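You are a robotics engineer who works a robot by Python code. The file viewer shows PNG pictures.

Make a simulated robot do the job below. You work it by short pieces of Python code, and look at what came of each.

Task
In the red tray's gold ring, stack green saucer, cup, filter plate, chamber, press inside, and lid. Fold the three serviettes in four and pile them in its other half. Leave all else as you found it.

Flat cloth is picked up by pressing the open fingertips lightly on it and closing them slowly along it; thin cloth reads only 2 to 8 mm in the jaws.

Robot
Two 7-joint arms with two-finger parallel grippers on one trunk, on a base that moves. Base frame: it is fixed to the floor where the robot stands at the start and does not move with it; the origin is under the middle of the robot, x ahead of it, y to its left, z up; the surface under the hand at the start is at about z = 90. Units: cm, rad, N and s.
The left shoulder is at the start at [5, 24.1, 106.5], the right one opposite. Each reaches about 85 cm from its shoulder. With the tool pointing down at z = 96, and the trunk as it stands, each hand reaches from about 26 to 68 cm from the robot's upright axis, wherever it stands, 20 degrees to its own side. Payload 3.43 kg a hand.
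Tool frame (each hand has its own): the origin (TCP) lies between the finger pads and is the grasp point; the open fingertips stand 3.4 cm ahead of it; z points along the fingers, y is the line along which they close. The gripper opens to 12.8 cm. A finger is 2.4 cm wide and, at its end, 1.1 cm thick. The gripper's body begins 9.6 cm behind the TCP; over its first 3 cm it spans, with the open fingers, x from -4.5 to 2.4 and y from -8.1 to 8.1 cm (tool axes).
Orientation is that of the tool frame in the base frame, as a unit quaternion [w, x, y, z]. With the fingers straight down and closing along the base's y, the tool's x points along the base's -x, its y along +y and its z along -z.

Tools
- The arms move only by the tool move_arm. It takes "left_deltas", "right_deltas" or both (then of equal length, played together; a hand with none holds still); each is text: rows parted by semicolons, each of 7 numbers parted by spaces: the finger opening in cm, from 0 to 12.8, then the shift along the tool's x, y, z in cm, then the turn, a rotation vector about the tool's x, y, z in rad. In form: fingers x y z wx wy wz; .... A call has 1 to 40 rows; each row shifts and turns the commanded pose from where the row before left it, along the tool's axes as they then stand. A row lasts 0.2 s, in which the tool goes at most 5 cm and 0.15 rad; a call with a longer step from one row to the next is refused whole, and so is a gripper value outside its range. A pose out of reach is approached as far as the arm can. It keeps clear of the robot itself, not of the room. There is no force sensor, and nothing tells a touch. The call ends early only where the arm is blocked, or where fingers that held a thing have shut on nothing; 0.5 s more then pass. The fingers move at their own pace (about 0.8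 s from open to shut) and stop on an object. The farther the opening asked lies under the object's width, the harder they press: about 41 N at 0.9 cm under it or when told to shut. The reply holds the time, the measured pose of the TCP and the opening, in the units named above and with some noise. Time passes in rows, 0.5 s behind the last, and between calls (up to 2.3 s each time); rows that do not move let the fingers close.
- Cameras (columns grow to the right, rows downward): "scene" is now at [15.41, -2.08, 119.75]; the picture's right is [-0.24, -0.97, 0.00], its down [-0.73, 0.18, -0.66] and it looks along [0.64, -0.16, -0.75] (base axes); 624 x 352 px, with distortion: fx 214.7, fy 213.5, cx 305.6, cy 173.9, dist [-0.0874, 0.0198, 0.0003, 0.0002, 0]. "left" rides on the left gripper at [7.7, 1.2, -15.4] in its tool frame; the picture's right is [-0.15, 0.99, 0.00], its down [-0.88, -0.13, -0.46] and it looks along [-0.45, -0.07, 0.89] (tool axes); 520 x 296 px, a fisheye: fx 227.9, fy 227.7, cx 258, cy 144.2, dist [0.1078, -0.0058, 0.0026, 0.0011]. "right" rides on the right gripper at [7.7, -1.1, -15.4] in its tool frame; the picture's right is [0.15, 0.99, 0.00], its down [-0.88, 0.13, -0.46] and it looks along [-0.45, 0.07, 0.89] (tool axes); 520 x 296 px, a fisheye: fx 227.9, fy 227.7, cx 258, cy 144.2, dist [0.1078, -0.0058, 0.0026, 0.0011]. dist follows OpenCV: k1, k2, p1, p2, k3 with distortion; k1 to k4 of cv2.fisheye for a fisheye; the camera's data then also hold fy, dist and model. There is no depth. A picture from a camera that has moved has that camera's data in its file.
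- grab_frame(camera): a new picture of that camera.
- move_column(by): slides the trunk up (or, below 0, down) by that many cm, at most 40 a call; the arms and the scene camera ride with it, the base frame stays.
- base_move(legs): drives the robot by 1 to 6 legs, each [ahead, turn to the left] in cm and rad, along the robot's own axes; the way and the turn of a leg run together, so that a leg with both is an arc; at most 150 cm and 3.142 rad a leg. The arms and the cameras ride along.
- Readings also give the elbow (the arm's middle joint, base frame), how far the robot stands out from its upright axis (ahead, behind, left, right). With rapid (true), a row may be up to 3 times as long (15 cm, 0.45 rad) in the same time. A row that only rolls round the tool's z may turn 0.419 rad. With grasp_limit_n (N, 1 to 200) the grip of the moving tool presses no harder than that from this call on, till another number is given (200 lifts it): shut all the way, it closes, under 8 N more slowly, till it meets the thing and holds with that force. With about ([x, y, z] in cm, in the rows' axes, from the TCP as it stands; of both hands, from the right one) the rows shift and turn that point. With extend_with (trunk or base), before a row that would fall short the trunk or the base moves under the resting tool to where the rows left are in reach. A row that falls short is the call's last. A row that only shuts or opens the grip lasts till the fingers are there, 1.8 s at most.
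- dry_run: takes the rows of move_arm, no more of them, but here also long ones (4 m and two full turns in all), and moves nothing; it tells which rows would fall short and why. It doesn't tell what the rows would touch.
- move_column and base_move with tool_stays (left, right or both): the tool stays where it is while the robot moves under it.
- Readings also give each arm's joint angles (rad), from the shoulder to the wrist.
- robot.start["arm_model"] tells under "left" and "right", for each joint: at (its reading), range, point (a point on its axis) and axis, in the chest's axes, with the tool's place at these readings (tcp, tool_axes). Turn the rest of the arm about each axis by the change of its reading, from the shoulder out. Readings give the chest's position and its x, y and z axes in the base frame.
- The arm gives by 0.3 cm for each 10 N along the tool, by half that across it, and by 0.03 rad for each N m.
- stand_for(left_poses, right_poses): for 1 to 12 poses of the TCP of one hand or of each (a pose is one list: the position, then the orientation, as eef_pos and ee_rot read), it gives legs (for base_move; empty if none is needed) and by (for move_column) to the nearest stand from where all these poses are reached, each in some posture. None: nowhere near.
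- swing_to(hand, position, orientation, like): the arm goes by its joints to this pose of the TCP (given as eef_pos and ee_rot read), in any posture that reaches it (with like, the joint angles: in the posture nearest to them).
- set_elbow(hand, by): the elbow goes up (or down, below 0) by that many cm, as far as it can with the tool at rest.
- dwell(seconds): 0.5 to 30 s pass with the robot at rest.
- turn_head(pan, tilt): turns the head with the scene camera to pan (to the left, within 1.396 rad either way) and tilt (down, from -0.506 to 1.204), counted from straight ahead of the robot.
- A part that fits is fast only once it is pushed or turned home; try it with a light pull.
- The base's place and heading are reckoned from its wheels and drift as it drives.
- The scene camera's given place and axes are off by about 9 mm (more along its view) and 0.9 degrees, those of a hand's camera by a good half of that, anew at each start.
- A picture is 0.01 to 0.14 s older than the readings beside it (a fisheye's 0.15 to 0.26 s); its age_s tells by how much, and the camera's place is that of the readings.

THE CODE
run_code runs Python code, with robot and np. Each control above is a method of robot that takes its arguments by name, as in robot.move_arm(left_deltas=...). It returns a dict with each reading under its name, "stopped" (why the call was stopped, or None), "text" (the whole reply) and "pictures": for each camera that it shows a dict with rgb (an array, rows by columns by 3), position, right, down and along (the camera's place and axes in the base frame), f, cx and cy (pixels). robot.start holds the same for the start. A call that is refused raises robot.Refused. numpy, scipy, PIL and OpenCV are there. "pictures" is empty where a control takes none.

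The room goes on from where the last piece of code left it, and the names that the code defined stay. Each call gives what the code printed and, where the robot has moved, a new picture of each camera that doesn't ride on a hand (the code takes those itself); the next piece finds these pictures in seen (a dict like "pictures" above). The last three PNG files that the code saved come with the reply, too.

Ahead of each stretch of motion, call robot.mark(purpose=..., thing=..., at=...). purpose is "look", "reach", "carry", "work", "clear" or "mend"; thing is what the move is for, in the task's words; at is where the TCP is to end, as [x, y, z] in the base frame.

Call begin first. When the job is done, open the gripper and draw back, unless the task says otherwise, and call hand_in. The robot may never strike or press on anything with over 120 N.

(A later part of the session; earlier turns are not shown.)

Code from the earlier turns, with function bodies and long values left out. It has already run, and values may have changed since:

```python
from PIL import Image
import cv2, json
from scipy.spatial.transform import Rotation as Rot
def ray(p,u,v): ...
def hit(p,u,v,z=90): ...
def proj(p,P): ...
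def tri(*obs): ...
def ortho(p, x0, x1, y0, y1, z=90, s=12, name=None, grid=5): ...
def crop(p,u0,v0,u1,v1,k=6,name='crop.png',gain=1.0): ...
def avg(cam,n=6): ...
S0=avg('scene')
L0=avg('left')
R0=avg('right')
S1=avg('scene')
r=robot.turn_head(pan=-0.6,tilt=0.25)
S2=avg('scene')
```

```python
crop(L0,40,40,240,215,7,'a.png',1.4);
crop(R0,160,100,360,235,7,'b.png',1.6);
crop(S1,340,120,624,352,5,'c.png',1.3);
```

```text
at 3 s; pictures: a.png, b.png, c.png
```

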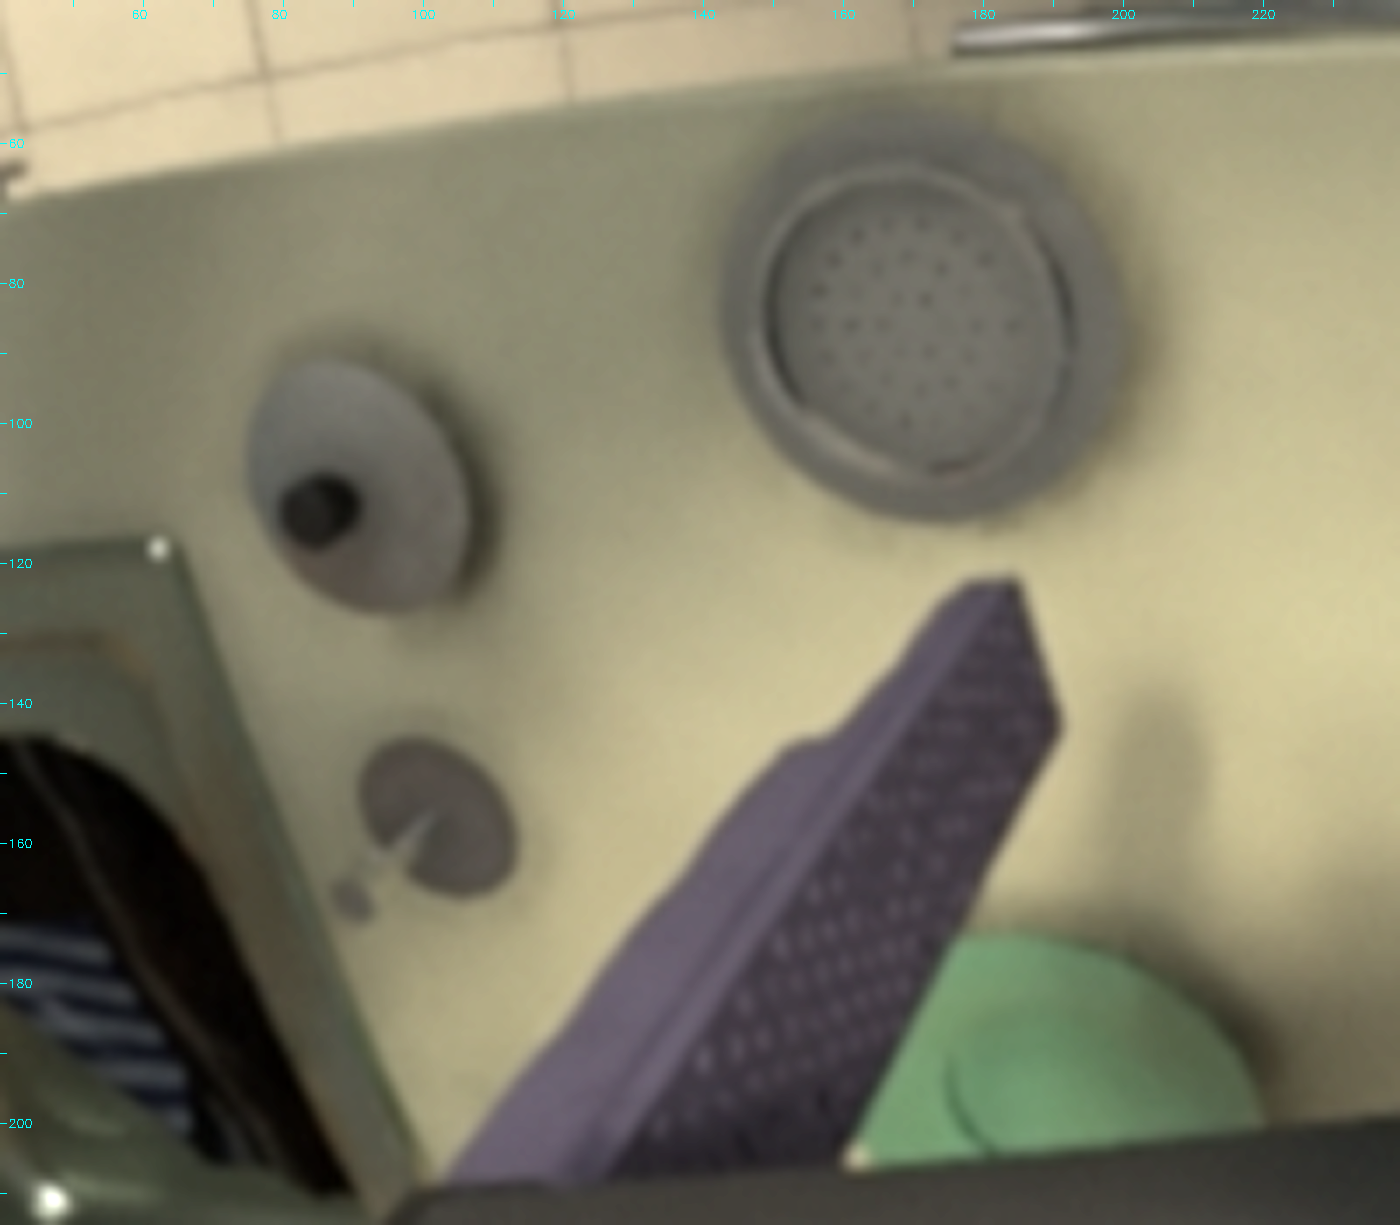

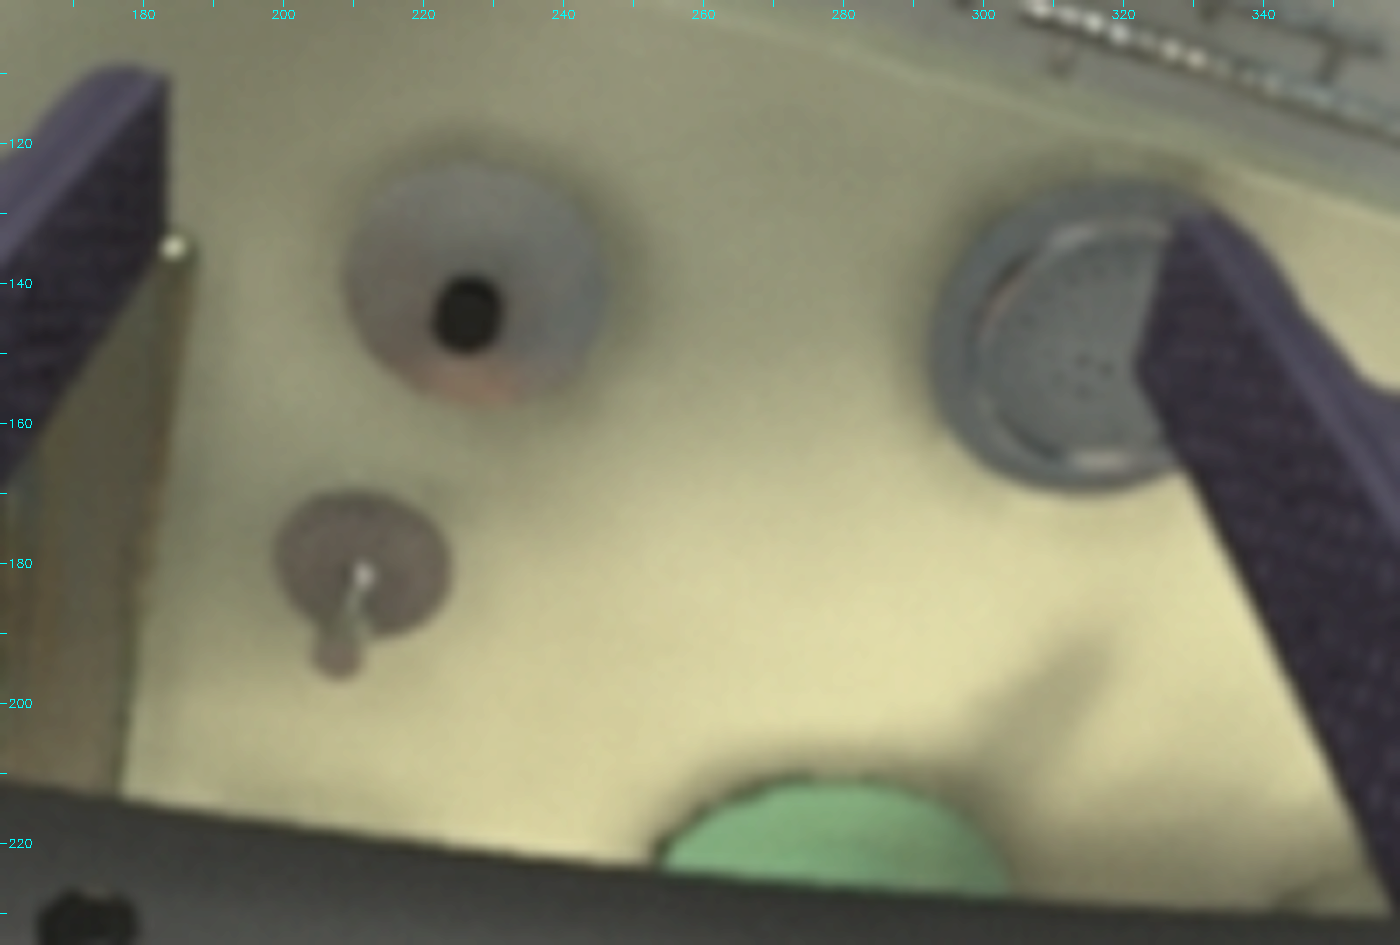

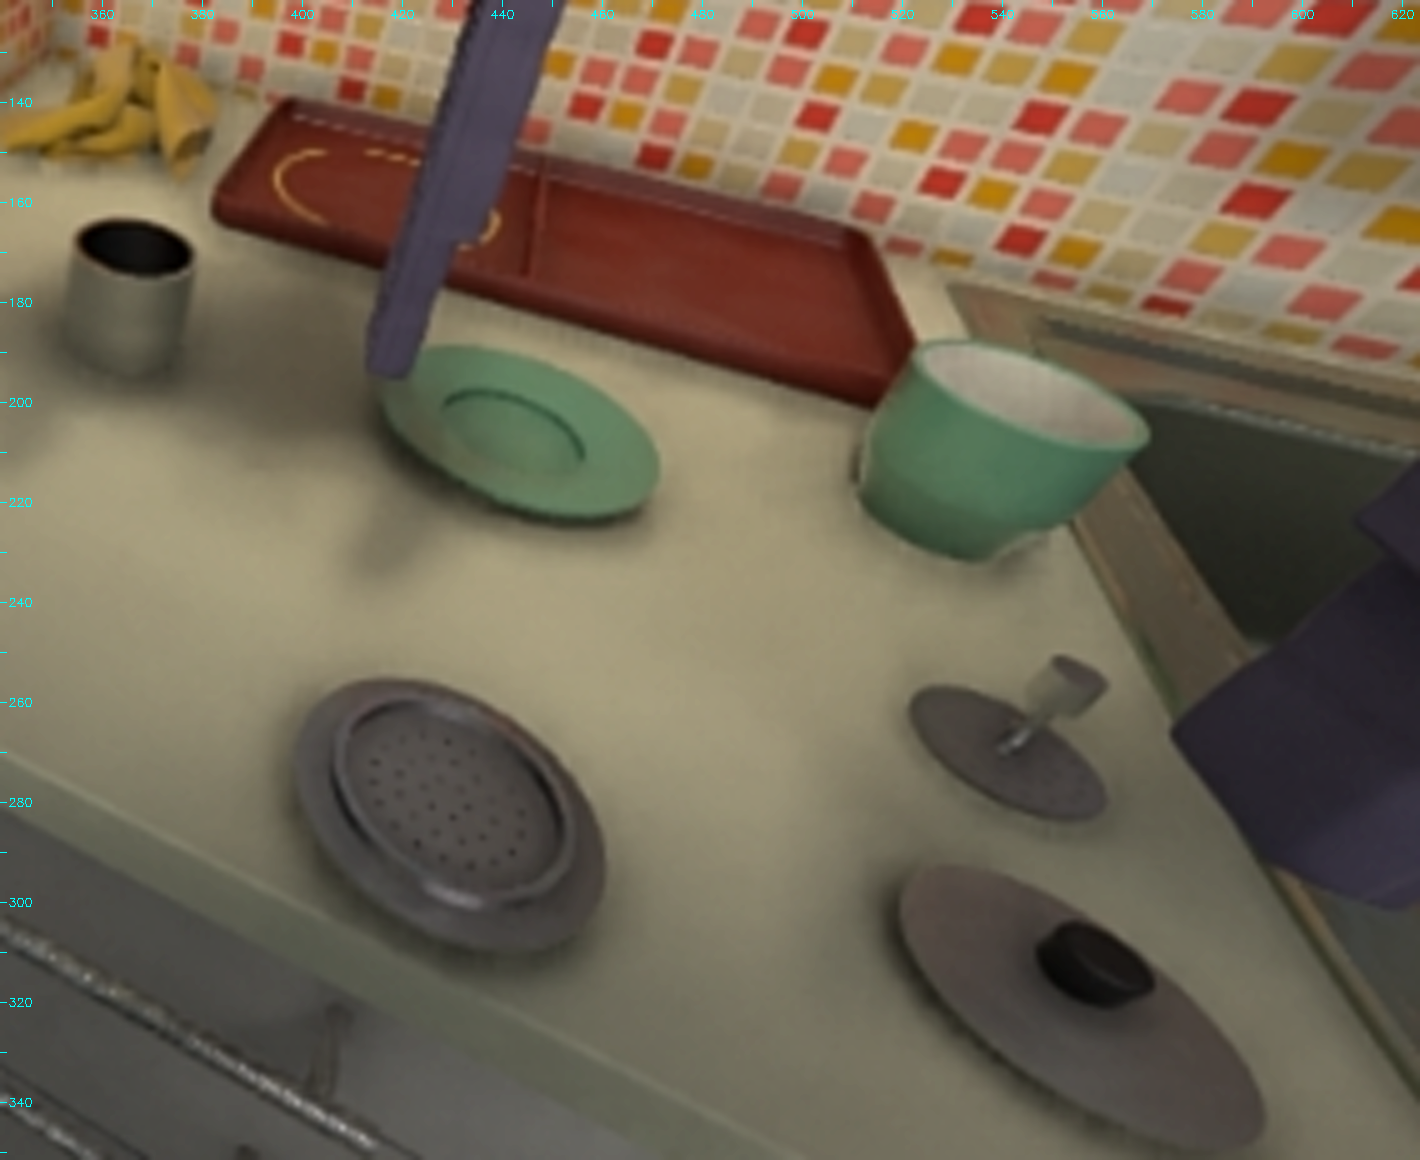

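```python
def px(p,u0,v0,k): return lambda X,Y:(p,u0+X/k-.5,v0+Y/k-.5)
s0=px(S0,170,40,7); l0=px(L0,40,40,7); r0=px(R0,160,100,7); s1=px(S1,340,120,5); s2=px(S2,0,0,3)
pts={'knob':[l0(310,515),r0(467,320),s0(1402,720),s1(1110,957),s2(883,893)],
'pressbase':[l0(437,815),r0(364,565),s0(1330,582),s1(1003,750),s2(845,824)],
'presstop':[l0(352,902),r0(337,660),s1(1080,672),s2(843,777)],
'sink':[l0(158,548),r0(173,246),s0(1620,740),s2(981,866)],
'plate':[l0(920,322),r0(1095,335),s0(835,885),s1(452,805)]}
for k,o in pts.items():
    print(k,np.round(tri(*o)[0],2),tri(*o)[1],'LR',np.round(tri(*o[:2])[0],2),tri(*o[:2])[1])
print('chamber top',tri(s0(228,390),s1(135,247),s2(284,847)))
print('saucer',tri(s0(803,447),s1(518,433),s2(598,811)))
```

```text
knob [ 42.61 -22.15  93.18] [0.83, 1.1, 0.7, 0.82, 0.87] LR [ 42.18 -23.11  92.59] [0.29, 0.29]
pressbase [ 51.92 -24.48  90.93] [0.98, 1.2, 0.67, 1.0, 0.87] LR [ 51.62 -25.59  90.27] [0.38, 0.38]
presstop [ 52.05 -24.75  94.94] [0.86, 0.96, 1.11, 0.99] LR [ 51.76 -25.62  94.42] [0.33, 0.33]
sink [ 42.67 -30.14  91.15] [0.63, 0.95, 0.98, 0.79] LR [ 42.44 -31.14  90.24] [0.26, 0.26]
plate [41.58 -6.12 91.08] [0.8, 1.06, 0.89, 0.89] LR [41.31 -6.98 90.58] [0.31, 0.31]
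chamber top (array([68.6363941 , 11.17116781, 93.72963088]), [0.34, 0.36, 0.09])
saucer (array([65.77041627, -8.80679329, 90.09814275]), [0.18, 0.54, 0.36])
at 3 s; pictures: none, as the robot has not moved
```

```python
def q2R(q): return Rot.from_quat([q[1],q[2],q[3],q[0]]).as_matrix()
def R2q(R):
    q=Rot.from_matrix(R).as_quat(); return [float(q[3]),float(q[0]),float(q[1]),float(q[2])]
st=robot.start
T0={h:(np.array(st[h+'_eef_pos']),q2R(st[h+'_ee_rot'])) for h in ['left','right']}
def tips(pos,R,w=12.8):
    P=[]
    for s in (1,-1):
        for x in (1.2,-1.2):
            for y in (w/2,w/2+1.1):
                P.append(pos+R@np.array([x,s*y,3.4]))
    return np.array(P)
def patches(p,Ps,r=22,k=8,gain=1.5):
    out=[]
    for P in Ps:
        uv=proj(p,P); c=uv.mean(0)
        if not(10<c[0]<p['rgb'].shape[1]-10 and 10<c[1]<p['rgb'].shape[0]-10): continue
        u0,v0=int(max(0,min(c[0]-r,p['rgb'].shape[1]-2*r))),int(max(0,min(c[1]-r,p['rgb'].shape[0]-2*r)))
        a=crop(p,u0,v0,u0+2*r,v0+2*r,k,None,gain)
        for i,(u,v) in enumerate(uv):
            q=(int((u-u0+.5)*k),int((v-v0+.5)*k)); cv2.circle(a,q,2,(255,0,0),-1); cv2.putText(a,str(i),q,0,.4,(255,255,0),1)
        print('patch',u0,v0,np.round(uv,1).tolist())
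        out.append(a)
    return out
F=[tips(*T0['left'])[:4],tips(*T0['left'])[4:],tips(*T0['right'])[:4],tips(*T0['right'])[4:]]
rows=[]
for p in (S0,S1,S2):
    print('--');o=patches(p,F); o+= [np.zeros_like(o[0])]*(4-len(o)); rows.append(np.hstack(o))
Image.fromarray(np.vstack(rows)).save('a.png')
rows=[]
for p in (L0,R0):
    print('--');o=patches(p,F); o+= [np.zeros_like(o[0])]*(4-len(o)); rows.append(np.hstack(o))
Image.fromarray(np.vstack(rows)).save('b.png')
for uv in [(283,25),(350,38),(335,25)]:
    print(hit(R0,*uv,z=0))
```

```text
--
patch 119 89 [[143.8, 115.7], [135.0, 117.2], [148.4, 106.1], [140.1, 107.4]]
patch 225 73 [[243.5, 100.3], [251.8, 99.1], [242.7, 91.9], [250.5, 90.8]]
patch 346 88 [[378.8, 116.4], [368.3, 117.8], [368.0, 103.5], [358.1, 104.7]]
patch 456 75 [[482.2, 103.6], [489.7, 102.7], [466.7, 92.9], [474.0, 92.2]]
--
patch 310 151 [[333.1, 177.8], [326.3, 176.1], [338.1, 170.5], [331.6, 169.0]]
patch 406 174 [[424.2, 199.8], [433.1, 202.0], [424.2, 190.2], [432.5, 192.2]]
--
patch 120 272 [[136.5, 302.7], [147.4, 298.9], [137.8, 289.6], [147.8, 286.3]]
patch 246 278 [[278.4, 306.1], [268.1, 311.3], [267.8, 290.6], [258.1, 294.9]]
patch 341 231 [[367.3, 259.6], [372.9, 256.5], [353.7, 250.8], [359.2, 248.1]]
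--
patch 312 94 [[328.2, 104.8], [340.3, 103.3], [328.7, 129.7], [340.2, 128.2]]
patch 162 115 [[186.0, 124.7], [174.9, 126.5], [193.0, 147.8], [182.3, 149.3]]
patch 0 24 [[11.9, 35.5], [19.2, 31.3], [20.4, 62.0], [27.6, 58.4]]
--
patch 421 193 [[444.9, 209.6], [449.3, 209.7], [437.5, 220.6], [442.0, 220.6]]
patch 352 191 [[381.4, 207.7], [374.8, 207.4], [374.6, 220.0], [368.2, 219.7]]
patch 308 114 [[328.7, 124.3], [339.8, 126.1], [321.8, 147.4], [332.4, 148.9]]
patch 158 93 [[186.8, 104.3], [174.8, 102.8], [186.2, 129.1], [174.8, 127.6]]
[17.3972905  -8.07641305  0.        ]
[16.75986089 29.3155738   0.        ]
[11.90481497 19.34489562  0.        ]
at 3 s; pictures: a.png, b.png
```

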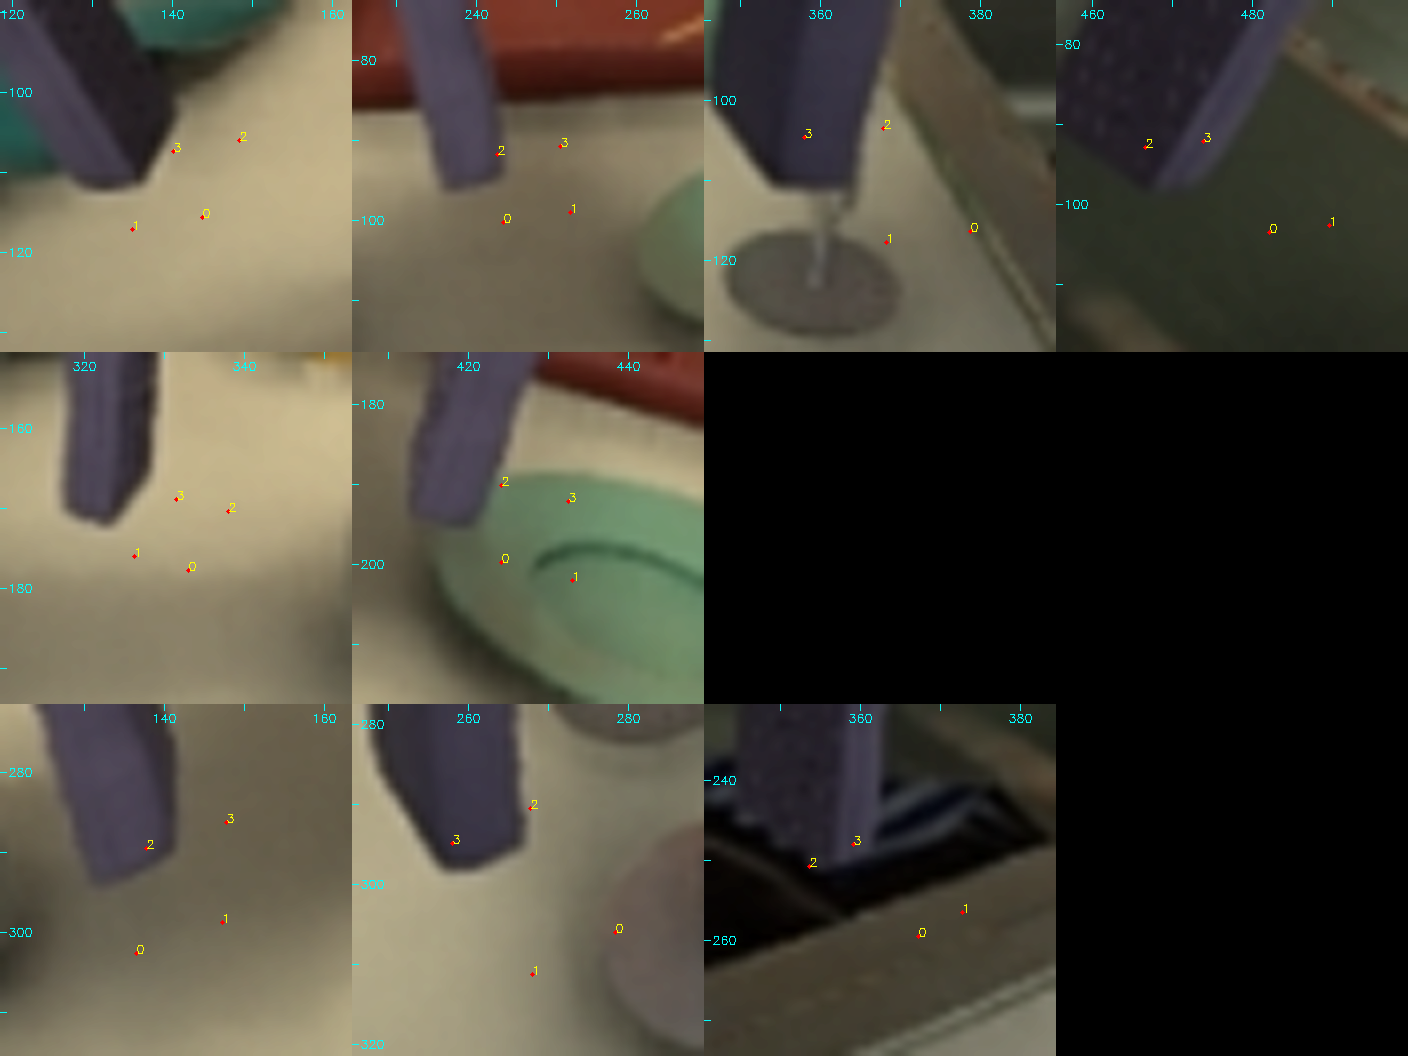

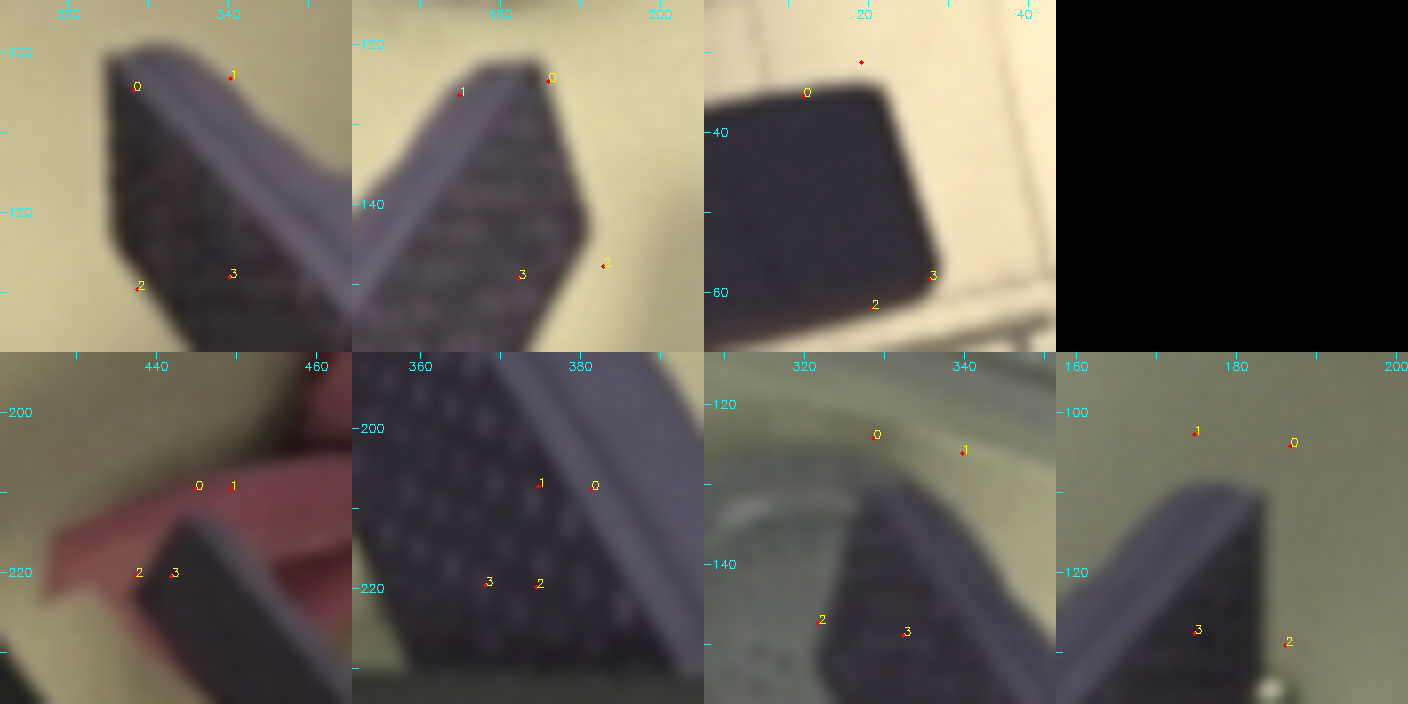

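```python
from scipy.optimize import least_squares
CAL={c:np.zeros(6) for c in ['scene','left','right']}
def fix(p,cal=None):
    raw=p.get('raw',p); c=(cal or CAL)[raw['cam']]
    R=np.stack([raw['right'],raw['down'],raw['along']],1)
    U,_,Vt=np.linalg.svd(R);R=U@Vt
    R2=R@Rot.from_rotvec(c[3:]).as_matrix()
    q=dict(raw);q['raw']=raw;q['position']=raw['position']+R@c[:3];q['right'],q['down'],q['along']=R2.T
    return q
for p,c in [(S0,'scene'),(S1,'scene'),(S2,'scene'),(L0,'left'),(R0,'right')]: p['cam']=c
KNOWN=[]
def kn(p,f,i,u,v): KNOWN.append((p,F[f][i],u,v,0.8))
for a in [(0,0,136.4,111.4),(0,2,140.75,102.9),(0,1,128.7,112.2),(1,0,236.25,96.4),(1,1,243.6,95.3),(2,0,364.4,111.3),(2,1,354.75,111.3),(2,3,346.9,100.6),(3,0,467.3,98.5),(3,1,472.9,97.6)]: kn(S0,*a)
for a in [(0,0,323.5,172.3),(0,1,317.4,170.6),(0,2,328.5,165.5),(1,0,412.9,194.1),(1,1,420.75,195.5)]: kn(S1,*a)
for a in [(1,0,131.6,294.5),(1,1,141.75,290.1),(2,0,267.25,295.5),(2,1,257.5,298.75),(3,0,356.5,251),(3,1,361.5,249.4)]: kn(S2,*a)
for a in [(0,0,324.5,100),(0,2,325.1,123.9),(1,0,185.1,121.9),(1,2,191.5,144),(2,1,22,33.75),(2,3,29.25,59)]: kn(L0,*a)
for a in [(0,0,443.5,212.6),(0,2,437.25,222.5),(2,0,327.25,130.75),(2,2,321.4,152.25),(3,0,183.75,110.1),(3,2,183.4,133.9)]: kn(R0,*a)
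PTS=dict(pts)
def BA(verbose=True):
    names=list(PTS); cams=['scene','left','right']
    x0=np.concatenate([CAL[c] for c in cams]+[tri(*[(fix(p),u,v) for p,u,v in PTS[n]])[0] for n in names])
    sig={'scene':np.array([.5,.5,.8,.009,.009,.009]),'left':np.array([.3,.3,.45,.005,.005,.005])};sig['right']=sig['left']
    def res(x,split=False):
        cal={c:x[6*i:6*i+6] for i,c in enumerate(cams)};r=[cal[c]/sig[c] for c in cams];cache={}
        def f(p):
            if id(p) not in cache: cache[id(p)]=fix(p,cal)
            return cache[id(p)]
        for p,P,u,v,s in KNOWN: r.append((proj(f(p),P)[0]-[u,v])/s)
        for j,n in enumerate(names):
            for p,u,v in PTS[n]: r.append((proj(f(p),x[18+3*j:21+3*j])[0]-[u,v])/0.6)
        return np.concatenate(r)
    o=least_squares(res,x0,loss='soft_l1',x_scale='jac')
    for i,c in enumerate(cams): CAL[c]=o.x[6*i:6*i+6].copy()
    cov=np.linalg.inv(o.jac.T@o.jac); sd=np.sqrt(np.diag(cov))
    if verbose:
        for i,c in enumerate(cams): print(c,np.round(CAL[c][:3],2),np.round(np.degrees(CAL[c][3:]),2),'sd',np.round(sd[6*i:6*i+3],2),np.round(np.degrees(sd[6*i+3:6*i+6]),2))
        for j,n in enumerate(names): print(n,np.round(o.x[18+3*j:21+3*j],2),np.round(sd[18+3*j:21+3*j],2))
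        print('rms',np.sqrt(np.mean(o.fun[18:]**2)),np.abs(o.fun[18:]).max())
    return o
o=BA(); print(np.round(o.fun[18:].reshape(-1,2),1).tolist())
```

```text
scene [ 0.94  0.54 -0.65] [-0.46  0.63  0.09] sd [0.08 0.09 0.05] [0.17 0.13 0.07]
left [ 0.25  0.35 -0.42] [-0.16 -0.16  0.7 ] sd [0.11 0.09 0.09] [0.24 0.23 0.16]
right [ 0.1  -0.53  0.18] [-0.13  0.23  0.09] sd [0.1  0.1  0.11] [0.2  0.22 0.15]
knob [ 41.83 -22.95  92.85] [0.13 0.11 0.17]
pressbase [ 51.27 -25.37  90.47] [0.21 0.15 0.21]
presstop [ 51.41 -25.41  94.62] [0.19 0.14 0.19]
sink [ 42.05 -30.91  90.44] [0.17 0.19 0.25]
plate [41.2  -6.88 90.61] [0.13 0.1  0.22]
rms 0.74486653162573 2.1607290770297993
[[0.8, -0.1], [1.2, -1.2], [-0.4, 0.7], [-1.2, -0.3], [-0.2, -0.3], [0.2, -0.5], [-0.6, 1.1], [-2.2, -1.1], [-0.8, 0.5], [1.5, 0.6], [0.7, 0.2], [0.1, 0.4], [1.0, 0.0], [-0.9, -0.8], [-0.1, -0.0], [-1.4, -0.6], [-0.7, 0.4], [0.6, -0.5], [-0.0, 1.4], [-0.0, 0.8], [0.7, -0.8], [-0.5, 0.2], [0.1, 1.0], [0.1, -0.3], [1.0, 0.4], [-0.9, -1.6], [0.7, -0.2], [0.5, -0.4], [-1.0, 0.8], [0.1, -1.7], [-1.3, 0.2], [0.1, -0.8], [0.2, 0.6], [-0.8, 0.0], [0.1, 0.1], [0.8, -0.2], [-0.9, -0.2], [1.0, 0.4], [0.4, 0.3], [0.5, -0.2], [-0.1, -0.1], [0.2, 0.0], [0.6, -0.1], [0.6, -0.1], [0.3, 0.5], [0.4, -0.1], [0.4, 0.4], [0.2, -0.2], [-0.5, -0.3], [0.4, -0.9], [-1.1, 0.6], [-1.1, 0.4], [0.5, 0.7], [1.9, 1.6], [-1.4, -0.2]]
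at 3 s; pictures: none, as the robot has not moved
```

```python
def circ(c,r,n=180):
    a=np.linspace(0,2*np.pi,n,endpoint=False)
    return np.stack([c[0]+r*np.cos(a),c[1]+r*np.sin(a),np.full(n,c[2])],1)
def fitcirc(obs,init,fixz=False,fixr=False):
    # obs: list of (p,u,v) on the rim
    obs=[(fix(p),u,v) for p,u,v in obs]
    rays=[ray(*o) for o in obs]
    def res(x):
        r=[]
        for (p,u,v) in obs:
            uv=proj(p,circ(x[:3],x[3],360)); d=np.hypot(uv[:,0]-u,uv[:,1]-v); i=d.argmin()
            t=uv[(i+1)%360]-uv[i-1]; t/=np.linalg.norm(t)+1e-9
            r.append((u-uv[i,0])*t[1]-(v-uv[i,1])*t[0])
        r.append((x[2]-init[2])*(100 if fixz else .05)); r.append((x[3]-init[3])*(100 if fixr else .05))
        return np.array(r)
    o=least_squares(res,np.array(init,float),diff_step=1e-4)
    sd=np.sqrt(np.diag(np.linalg.pinv(o.jac.T@o.jac)))*.5
    return np.round(o.x,2),np.round(sd,2),round(float(np.sqrt(np.mean(o.fun**2))),2)
P=lambda f,l:[f(*a) for a in l]
print('saucer',fitcirc(P(s0,[(634,455),(800,354),(971,437),(800,540),(700,372),(915,375),(690,515),(920,510)])+P(s1,[(470,345),(660,470),(570,520),(450,478),(580,372),(630,505)])+P(l0,[(1020,932),(1150,968),(1255,1085)])+P(r0,[(830,780),(720,805),(950,815),(665,855)]),[65,-10,91,6.2]))
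print('saucer well',fitcirc(P(s0,[(716,458),(800,407),(890,442),(745,424),(860,417)])+P(s1,[(443,410),(490,391),(550,412),(586,455)])+P(l0,[(948,1075),(968,1122)]),[65,-10,91,3]))
print('chamber top',fitcirc(P(s0,[(135,405),(250,346),(321,375),(200,437),(175,362),(290,412)])+P(s1,[(75,243),(130,218),(196,255),(140,279)])+P(s2,[(222,875),(320,813),(347,828),(255,884),(260,831),(315,862)]),[65,10,96,3]))
print('cup top',fitcirc(P(s1,[(912,352),(965,339),(1080,372),(1151,432),(1100,452),(980,418),(930,385)])+P(s0,[(1163,203),(1200,172),(1255,160),(1200,232),(1255,240)])+P(s2,[(833,668),(805,649),(805,688)]),[65,-27,96,4]))
print('plate',fitcirc(P(s0,[(656,905),(840,766),(1014,885),(835,1032),(710,805),(965,805),(705,995),(965,990)])+P(l0,[(720,310),(930,521),(1131,340),(900,112),(790,460),(1080,455)])+P(r0,[(928,350),(1085,492),(1110,176),(975,450)])+P(s1,[(295,760),(385,679),(607,870),(525,953)]),[41,-7,91,4.7]))
print('collar',fitcirc(P(s0,[(701,872),(835,782),(968,865),(835,972)])+P(l0,[(759,310),(895,168),(1062,335),(930,478)])+P(r0,[(980,345),(1100,460),(1110,227)])+P(s1,[(340,755),(400,697),(570,845),(495,892)]),[41,-7,91,3.3]))
print('lid',fitcirc(P(s0,[(1266,760),(1365,692),(1506,790),(1410,857)])+P(l0,[(246,455),(330,359),(472,520),(385,613)])+P(r0,[(343,275),(475,162),(607,290),(480,408)])+P(s1,[(899,910),(945,864),(1265,1115),(1215,1148),(1040,1078)]),[42,-23,91,3.4]))
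print('pressdisc',fitcirc(P(s0,[(1250,578),(1320,537),(1403,588),(1335,630)])+P(l0,[(358,800),(415,736),(519,835),(465,899)])+P(r0,[(273,555),(355,490),(453,565),(385,638)])+P(s1,[(909,712),(950,686),(1108,795),(1060,820)]),[51,-25,90.4,2.6]))
print('ring',fitcirc(P(s0,[(490,182),(550,163),(660,160),(733,208),(700,250),(660,266)])+P(s1,[(277,182),(320,152),(400,156),(320,220),(496,225),(470,245)])+P(s2,[(425,725),(470,687),(545,677),(573,692),(540,723),(455,742)]),[85,-3,90.6,7]))
ortho(fix(S1),30,110,-40,60,90.1,14,'o.png');
```

```text
saucer (array([62.79, -9.91, 91.31,  6.11]), array([0.17, 0.05, 0.12, 0.05]), 0.62)
saucer well (array([62.18, -9.76, 91.11,  3.08]), array([0.39, 0.11, 0.28, 0.07]), 0.2)
chamber top (array([62.76,  8.64, 95.95,  3.01]), array([0.44, 0.12, 0.24, 0.05]), 0.44)
cup top (array([ 64.9 , -27.58,  97.37,   3.76]), array([0.63, 0.37, 0.31, 0.06]), 0.39)
plate (array([41.13, -6.71, 90.84,  4.71]), array([0.05, 0.03, 0.07, 0.02]), 0.42)
collar (array([41.1 , -6.72, 91.52,  3.44]), array([0.05, 0.03, 0.08, 0.02]), 0.33)
lid (array([ 41.93, -22.97,  90.87,   3.43]), array([0.05, 0.05, 0.07, 0.02]), 0.3)
pressdisc (array([ 51.41, -25.44,  90.4 ,   2.61]), array([0.08, 0.07, 0.09, 0.03]), 0.25)
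ring (array([85.98, -3.79, 90.67,  6.82]), array([0.84, 0.06, 0.37, 0.1 ]), 0.28)
at 3 s; pictures: o.png
```

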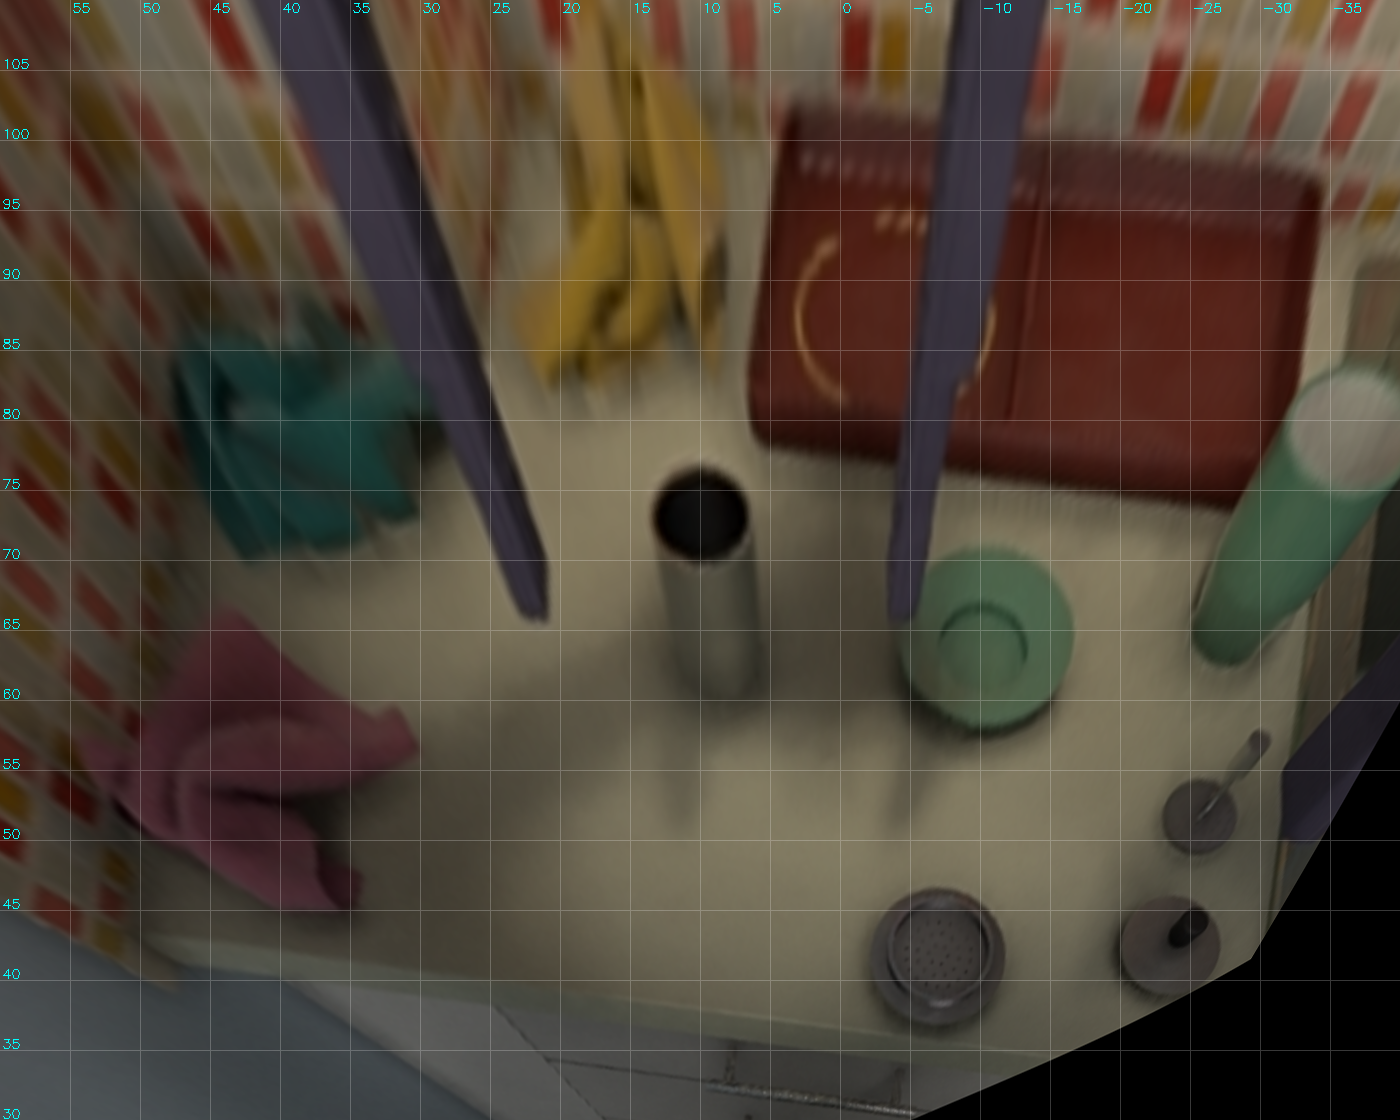

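```python
a=crop(R0,220,0,520,130,5,'a.png',2.0);
ortho(fix(R0),-20,60,-50,60,8,10,'o.png');
b=crop(L0,120,0,420,70,5,'b.png',2.0);
AM=robot.start['arm_model']
def fk(h,q):
    m=AM[h];R=np.eye(3);t=np.zeros(3);pts=[];axs=[]
    for i in range(7):
        p=R@np.array(m['point'][i])+t;a=R@np.array(m['axis'][i]);a/=np.linalg.norm(a)
        pts.append(p);axs.append(a)
        Ri=Rot.from_rotvec(a*(q[i]-m['at'][i])).as_matrix()
        R=Ri@R;t=Ri@(t-p)+p
    return R@np.array(m['tcp'])+t,R@np.array(m['tool_axes']).T,np.array(pts),np.array(axs)
def toolR(yaw,pitch,flip=False,roll=0):
    # fingers lean toward heading yaw by pitch from straight down; flip puts the camera on the far (upper) side
    R=np.diag([-1.,1,-1])
    if flip: R=R@Rot.from_euler('z',np.pi).as_matrix()
    return Rot.from_euler('z',yaw).as_matrix()@Rot.from_euler('y',-pitch).as_matrix()@Rot.from_euler('x',roll).as_matrix()@R
def ik(h,P,R,q0=None,base=(0,0,0),cz=106.46,w=0.02):
    Rb=Rot.from_euler('z',base[2]).as_matrix()
    Pc=Rb.T@(np.array(P,float)-[base[0],base[1],cz]);Rc=Rb.T@R
    rg=np.array(AM[h]['range']);q0=np.array(AM[h]['at'] if q0 is None else q0);q0=np.clip(q0,rg[:,0]+.031,rg[:,1]-.031)
    def res(q):
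        p,r,_,_=fk(h,q);return np.concatenate([p-Pc,20*Rot.from_matrix(r@Rc.T).as_rotvec(),w*(q-q0)])
    def jac(q):
        p,r,pt,ax=fk(h,q);return np.vstack([np.cross(ax,p-pt).T,20*ax.T,w*np.eye(7)])
    o=least_squares(res,q0,jac,bounds=(rg[:,0]+.03,rg[:,1]-.03))
    pt=fk(h,o.x)[2]
    return o.x,float(np.linalg.norm(o.fun[:6])),Rb@pt[3]+[base[0],base[1],cz]
print(robot.stand_for(right_poses=[[86,-3.8,105]+R2q(toolR(0,0))]))
print(robot.stand_for(right_poses=[[86,-3.8,105]+R2q(toolR(0.3,0.4,True))]))
```

```text
{'stopped': None, 'text': 'legs: [[0.0, 1.107], [16.77, 0.0], [0.0, -0.059]]\nby: 10.0', 'legs': [[0.0, 1.107], [16.77, 0.0], [0.0, -0.059]], 'by': 10.0, 'pictures': {}}
{'stopped': None, 'text': 'legs: [[0.0, 1.107], [16.77, 0.0], [0.0, -0.059]]\nby: 10.0', 'legs': [[0.0, 1.107], [16.77, 0.0], [0.0, -0.059]], 'by': 10.0, 'pictures': {}}
at 3 s; pictures: scene, a.png, o.png, b.png
```

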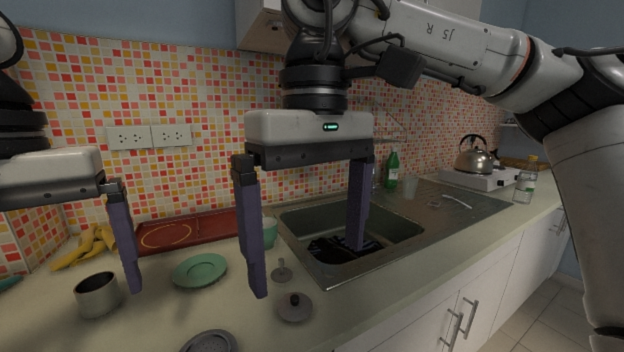

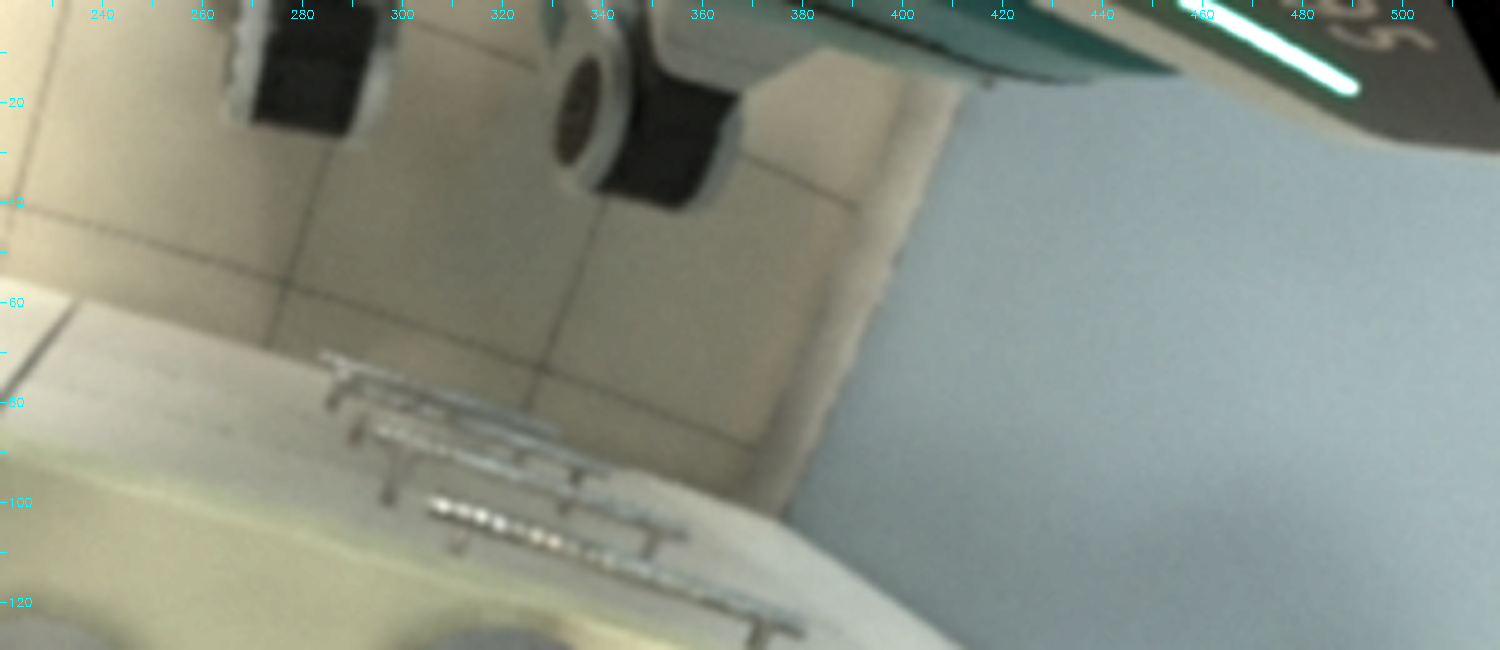

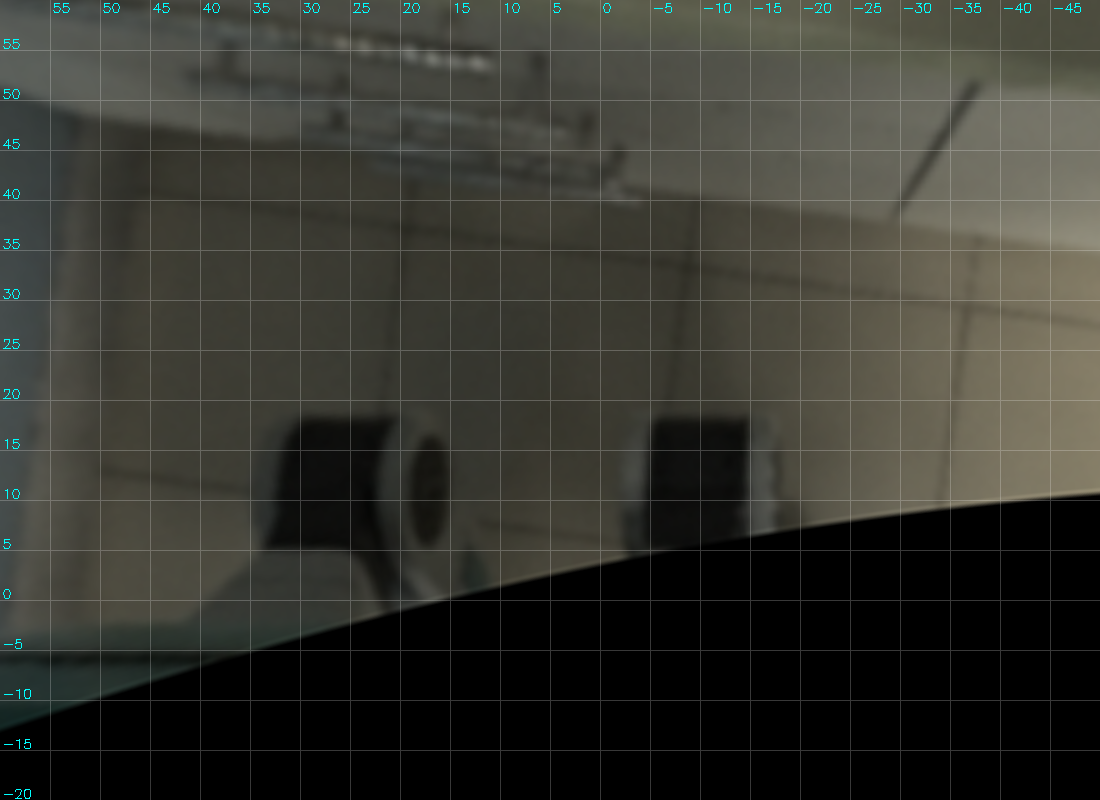

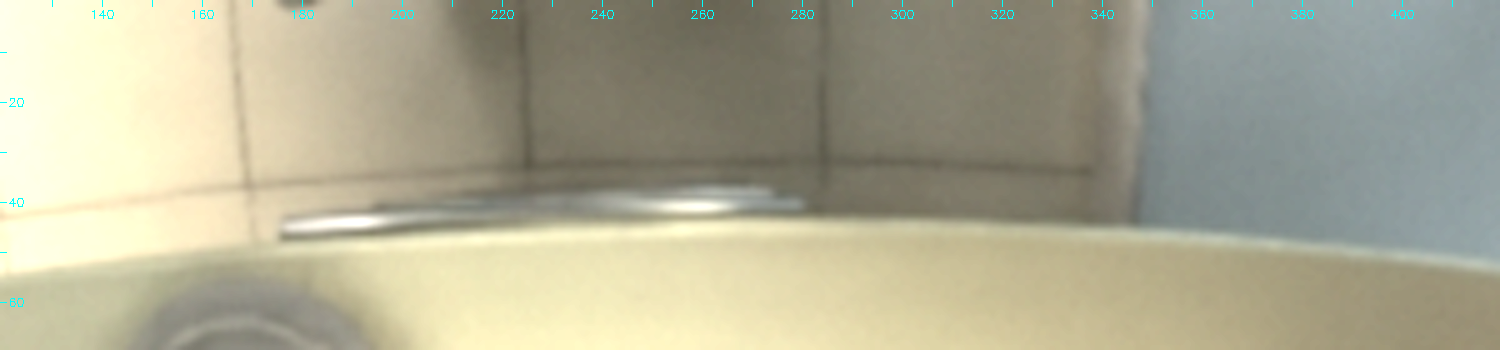

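```python
fS0,fS1,fS2,fL0,fR0=[fix(p) for p in (S0,S1,S2,L0,R0)]
print('knee R',tri((fR0,279,26),(fS0,333,321),(fL0,178,1)))
print('knee L',tri((fR0,347,40),(fS0,248,345)))
print('handle R end',tri((fR0,306,100),(fS0,304,222),(fL0,176,45)))
print('handle L end',tri((fR0,380,126),(fS0,207,231),(fL0,280,40)))
for uv in [(100,215),(200,205),(300,195),(400,182),(500,172)]: print(np.round(hit(fS0,*uv,90.1),1))
for uv in [(130,52),(200,46),(280,43),(400,50),(480,63)]: print('L',np.round(hit(fL0,*uv,90.1),1))
print('wall')
for uv in [(189,189),(210,176),(240,160),(268,143),(285,130),(335,142),(352,132),(390,139),(520,172)]: print(np.round(hit(fS1,*uv,90.1),1))
for uv in [(486,70),(478,130),(460,175),(450,200)]: print('L',np.round(hit(fL0,*uv,90.1),1))
for uv in [(28,273),(70,237)]: print('S2',np.round(hit(fS2,*uv,90.1),1))
for uv in [(158,86),(176,63)]: print('S0',np.round(hit(fS0,*uv,90.1),1))
crop(S0,200,280,420,352,6,'a.png',2.0);
crop(S1,180,110,400,215,8,'b.png',1.5);
```

```text
knee R (array([ 20.01636626, -13.86055382,  47.43678451]), [0.32, 1.89, 1.99])
knee L (array([19.50385324, 13.8583076 , 37.48104154]), [0.2, 0.2])
handle R end (array([35.30435964, -8.0763909 , 79.76454223]), [0.18, 0.16, 0.06])
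handle L end (array([38.12623865, 11.60617786, 79.58360496]), [0.41, 0.27, 0.21])
[38.7 26.1 90.1]
[36.9  9.3 90.1]
[34.9 -7.3 90.1]
[ 33.2 -25.5  90.1]
[ 30.4 -47.1  90.1]
L [ 34.7 -12.2  90.1]
L [36.4 -1.  90.1]
L [37.9 10.5 90.1]
L [40.6 29.5 90.1]
L [43.4 47.6 90.1]
wall
[42.8 49.4 90.1]
[50.  49.2 90.1]
[61.3 47.7 90.1]
[76.5 47.1 90.1]
[91.2 48.3 90.1]
[88.2 24.9 90.1]
[101.5  21.8  90.1]
[101.    6.2  90.1]
[ 93.1 -35.3  90.1]
L [44.8 49.6 90.1]
L [57.5 51.  90.1]
L [68.7 49.5 90.1]
L [76.3 49.1 90.1]
S2 [85.1 26.  90.1]
S2 [102.1  23.2  90.1]
S0 [85.  25.7 90.1]
S0 [102.6  23.1  90.1]
at 3 s; pictures: a.png, b.png
```

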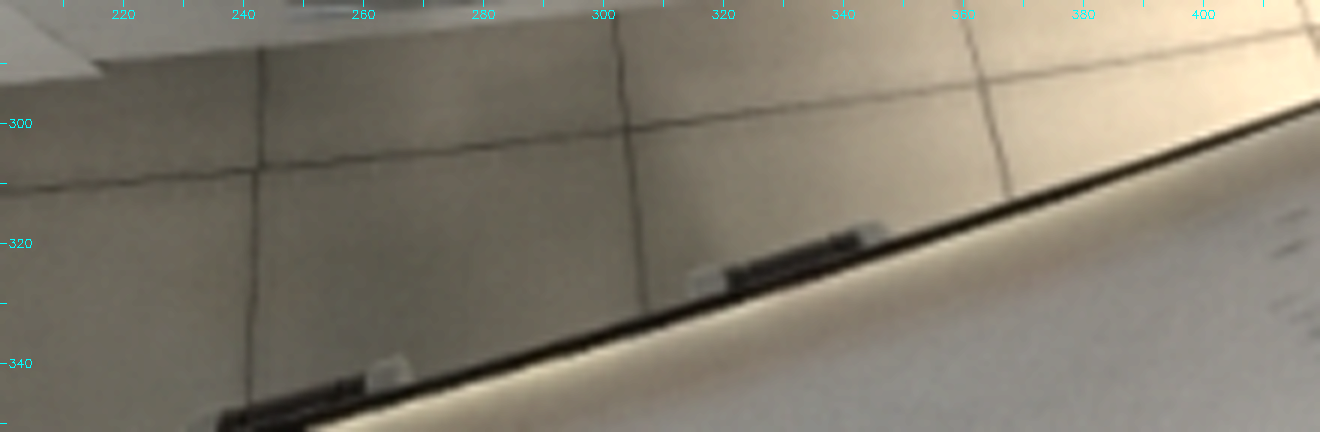

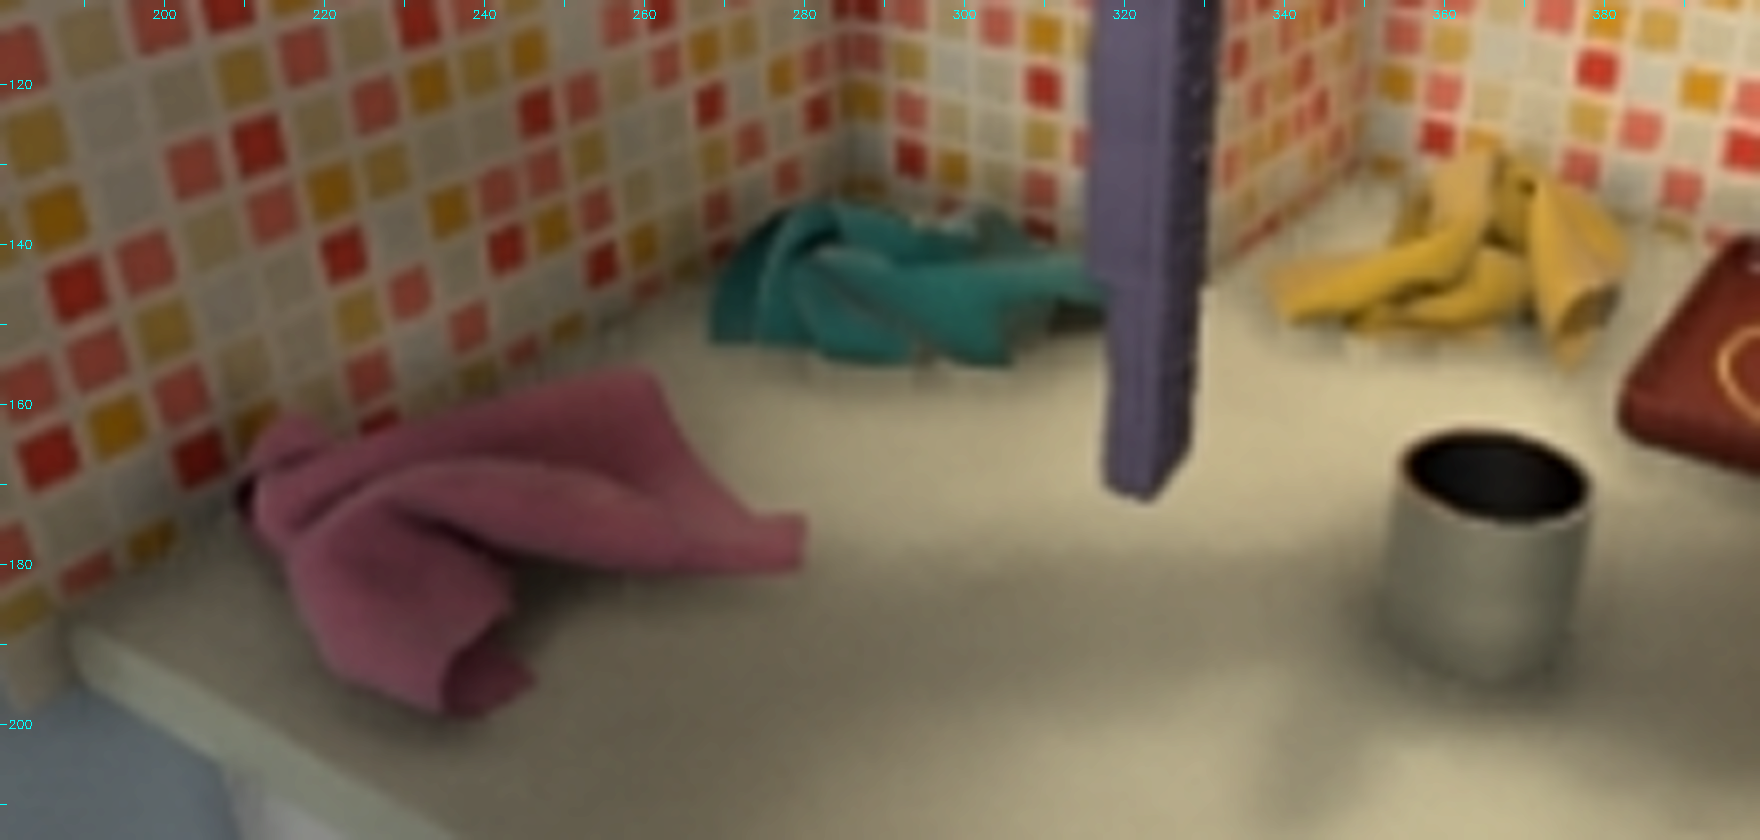

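```python
ST=dict(robot.start)
def upd(r):
    for k,v in r.items():
        if k not in('pictures','text'): ST[k]=v
    if r.get('stopped'): print('STOPPED:',r['stopped'])
    return r
def show():
    for k in ['time','left_eef_pos','left_width','left_elbow','left_joint angles','right_eef_pos','right_width','right_elbow','right_joint angles','chest position','robot x, y, heading','stands out']: print(k,ST[k],end=' | ')
    print()
def snap(cam,n=5):
    p=avg(cam,n);p['cam']=cam;p['st']={k:v for k,v in ST.items() if k!='arm_model'};return fix(p)
robot.mark(purpose="reach",thing="green saucer",at=[43.67,6.14,120.6])
upd(robot.move_column(by=12)); upd(robot.turn_head(pan=-0.2,tilt=0.8)); show()
S3=snap('scene');L3=snap('left');R3=snap('right')
crop(S3,0,0,624,352,3,'a.png',1.4);crop(R3,0,0,520,296,3,'b.png',1.6);crop(L3,0,0,520,296,3,'c.png',1.4);
```

```text
time 6.5 | left_eef_pos [43.66, 6.11, 120.57] | left_width 12.81 | left_elbow [27.6, 31.0, 138.6] | left_joint angles [2.314, 0.286, -1.806, 1.372, -0.876, 1.712, -2.089] | right_eef_pos [31.83, -19.42, 123.66] | right_width 12.81 | right_elbow [16.1, -43.9, 139.7] | right_joint angles [2.688, 0.752, -1.948, 1.862, -0.702, 1.775, -2.096] | chest position [-0.0, -0.0, 118.48] | robot x, y, heading [0.1, -0.08, -0.002] | stands out [48.0, 28.0, 38.0, 51.0] |
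at 7 s; pictures: scene, a.png, b.png, c.png
```

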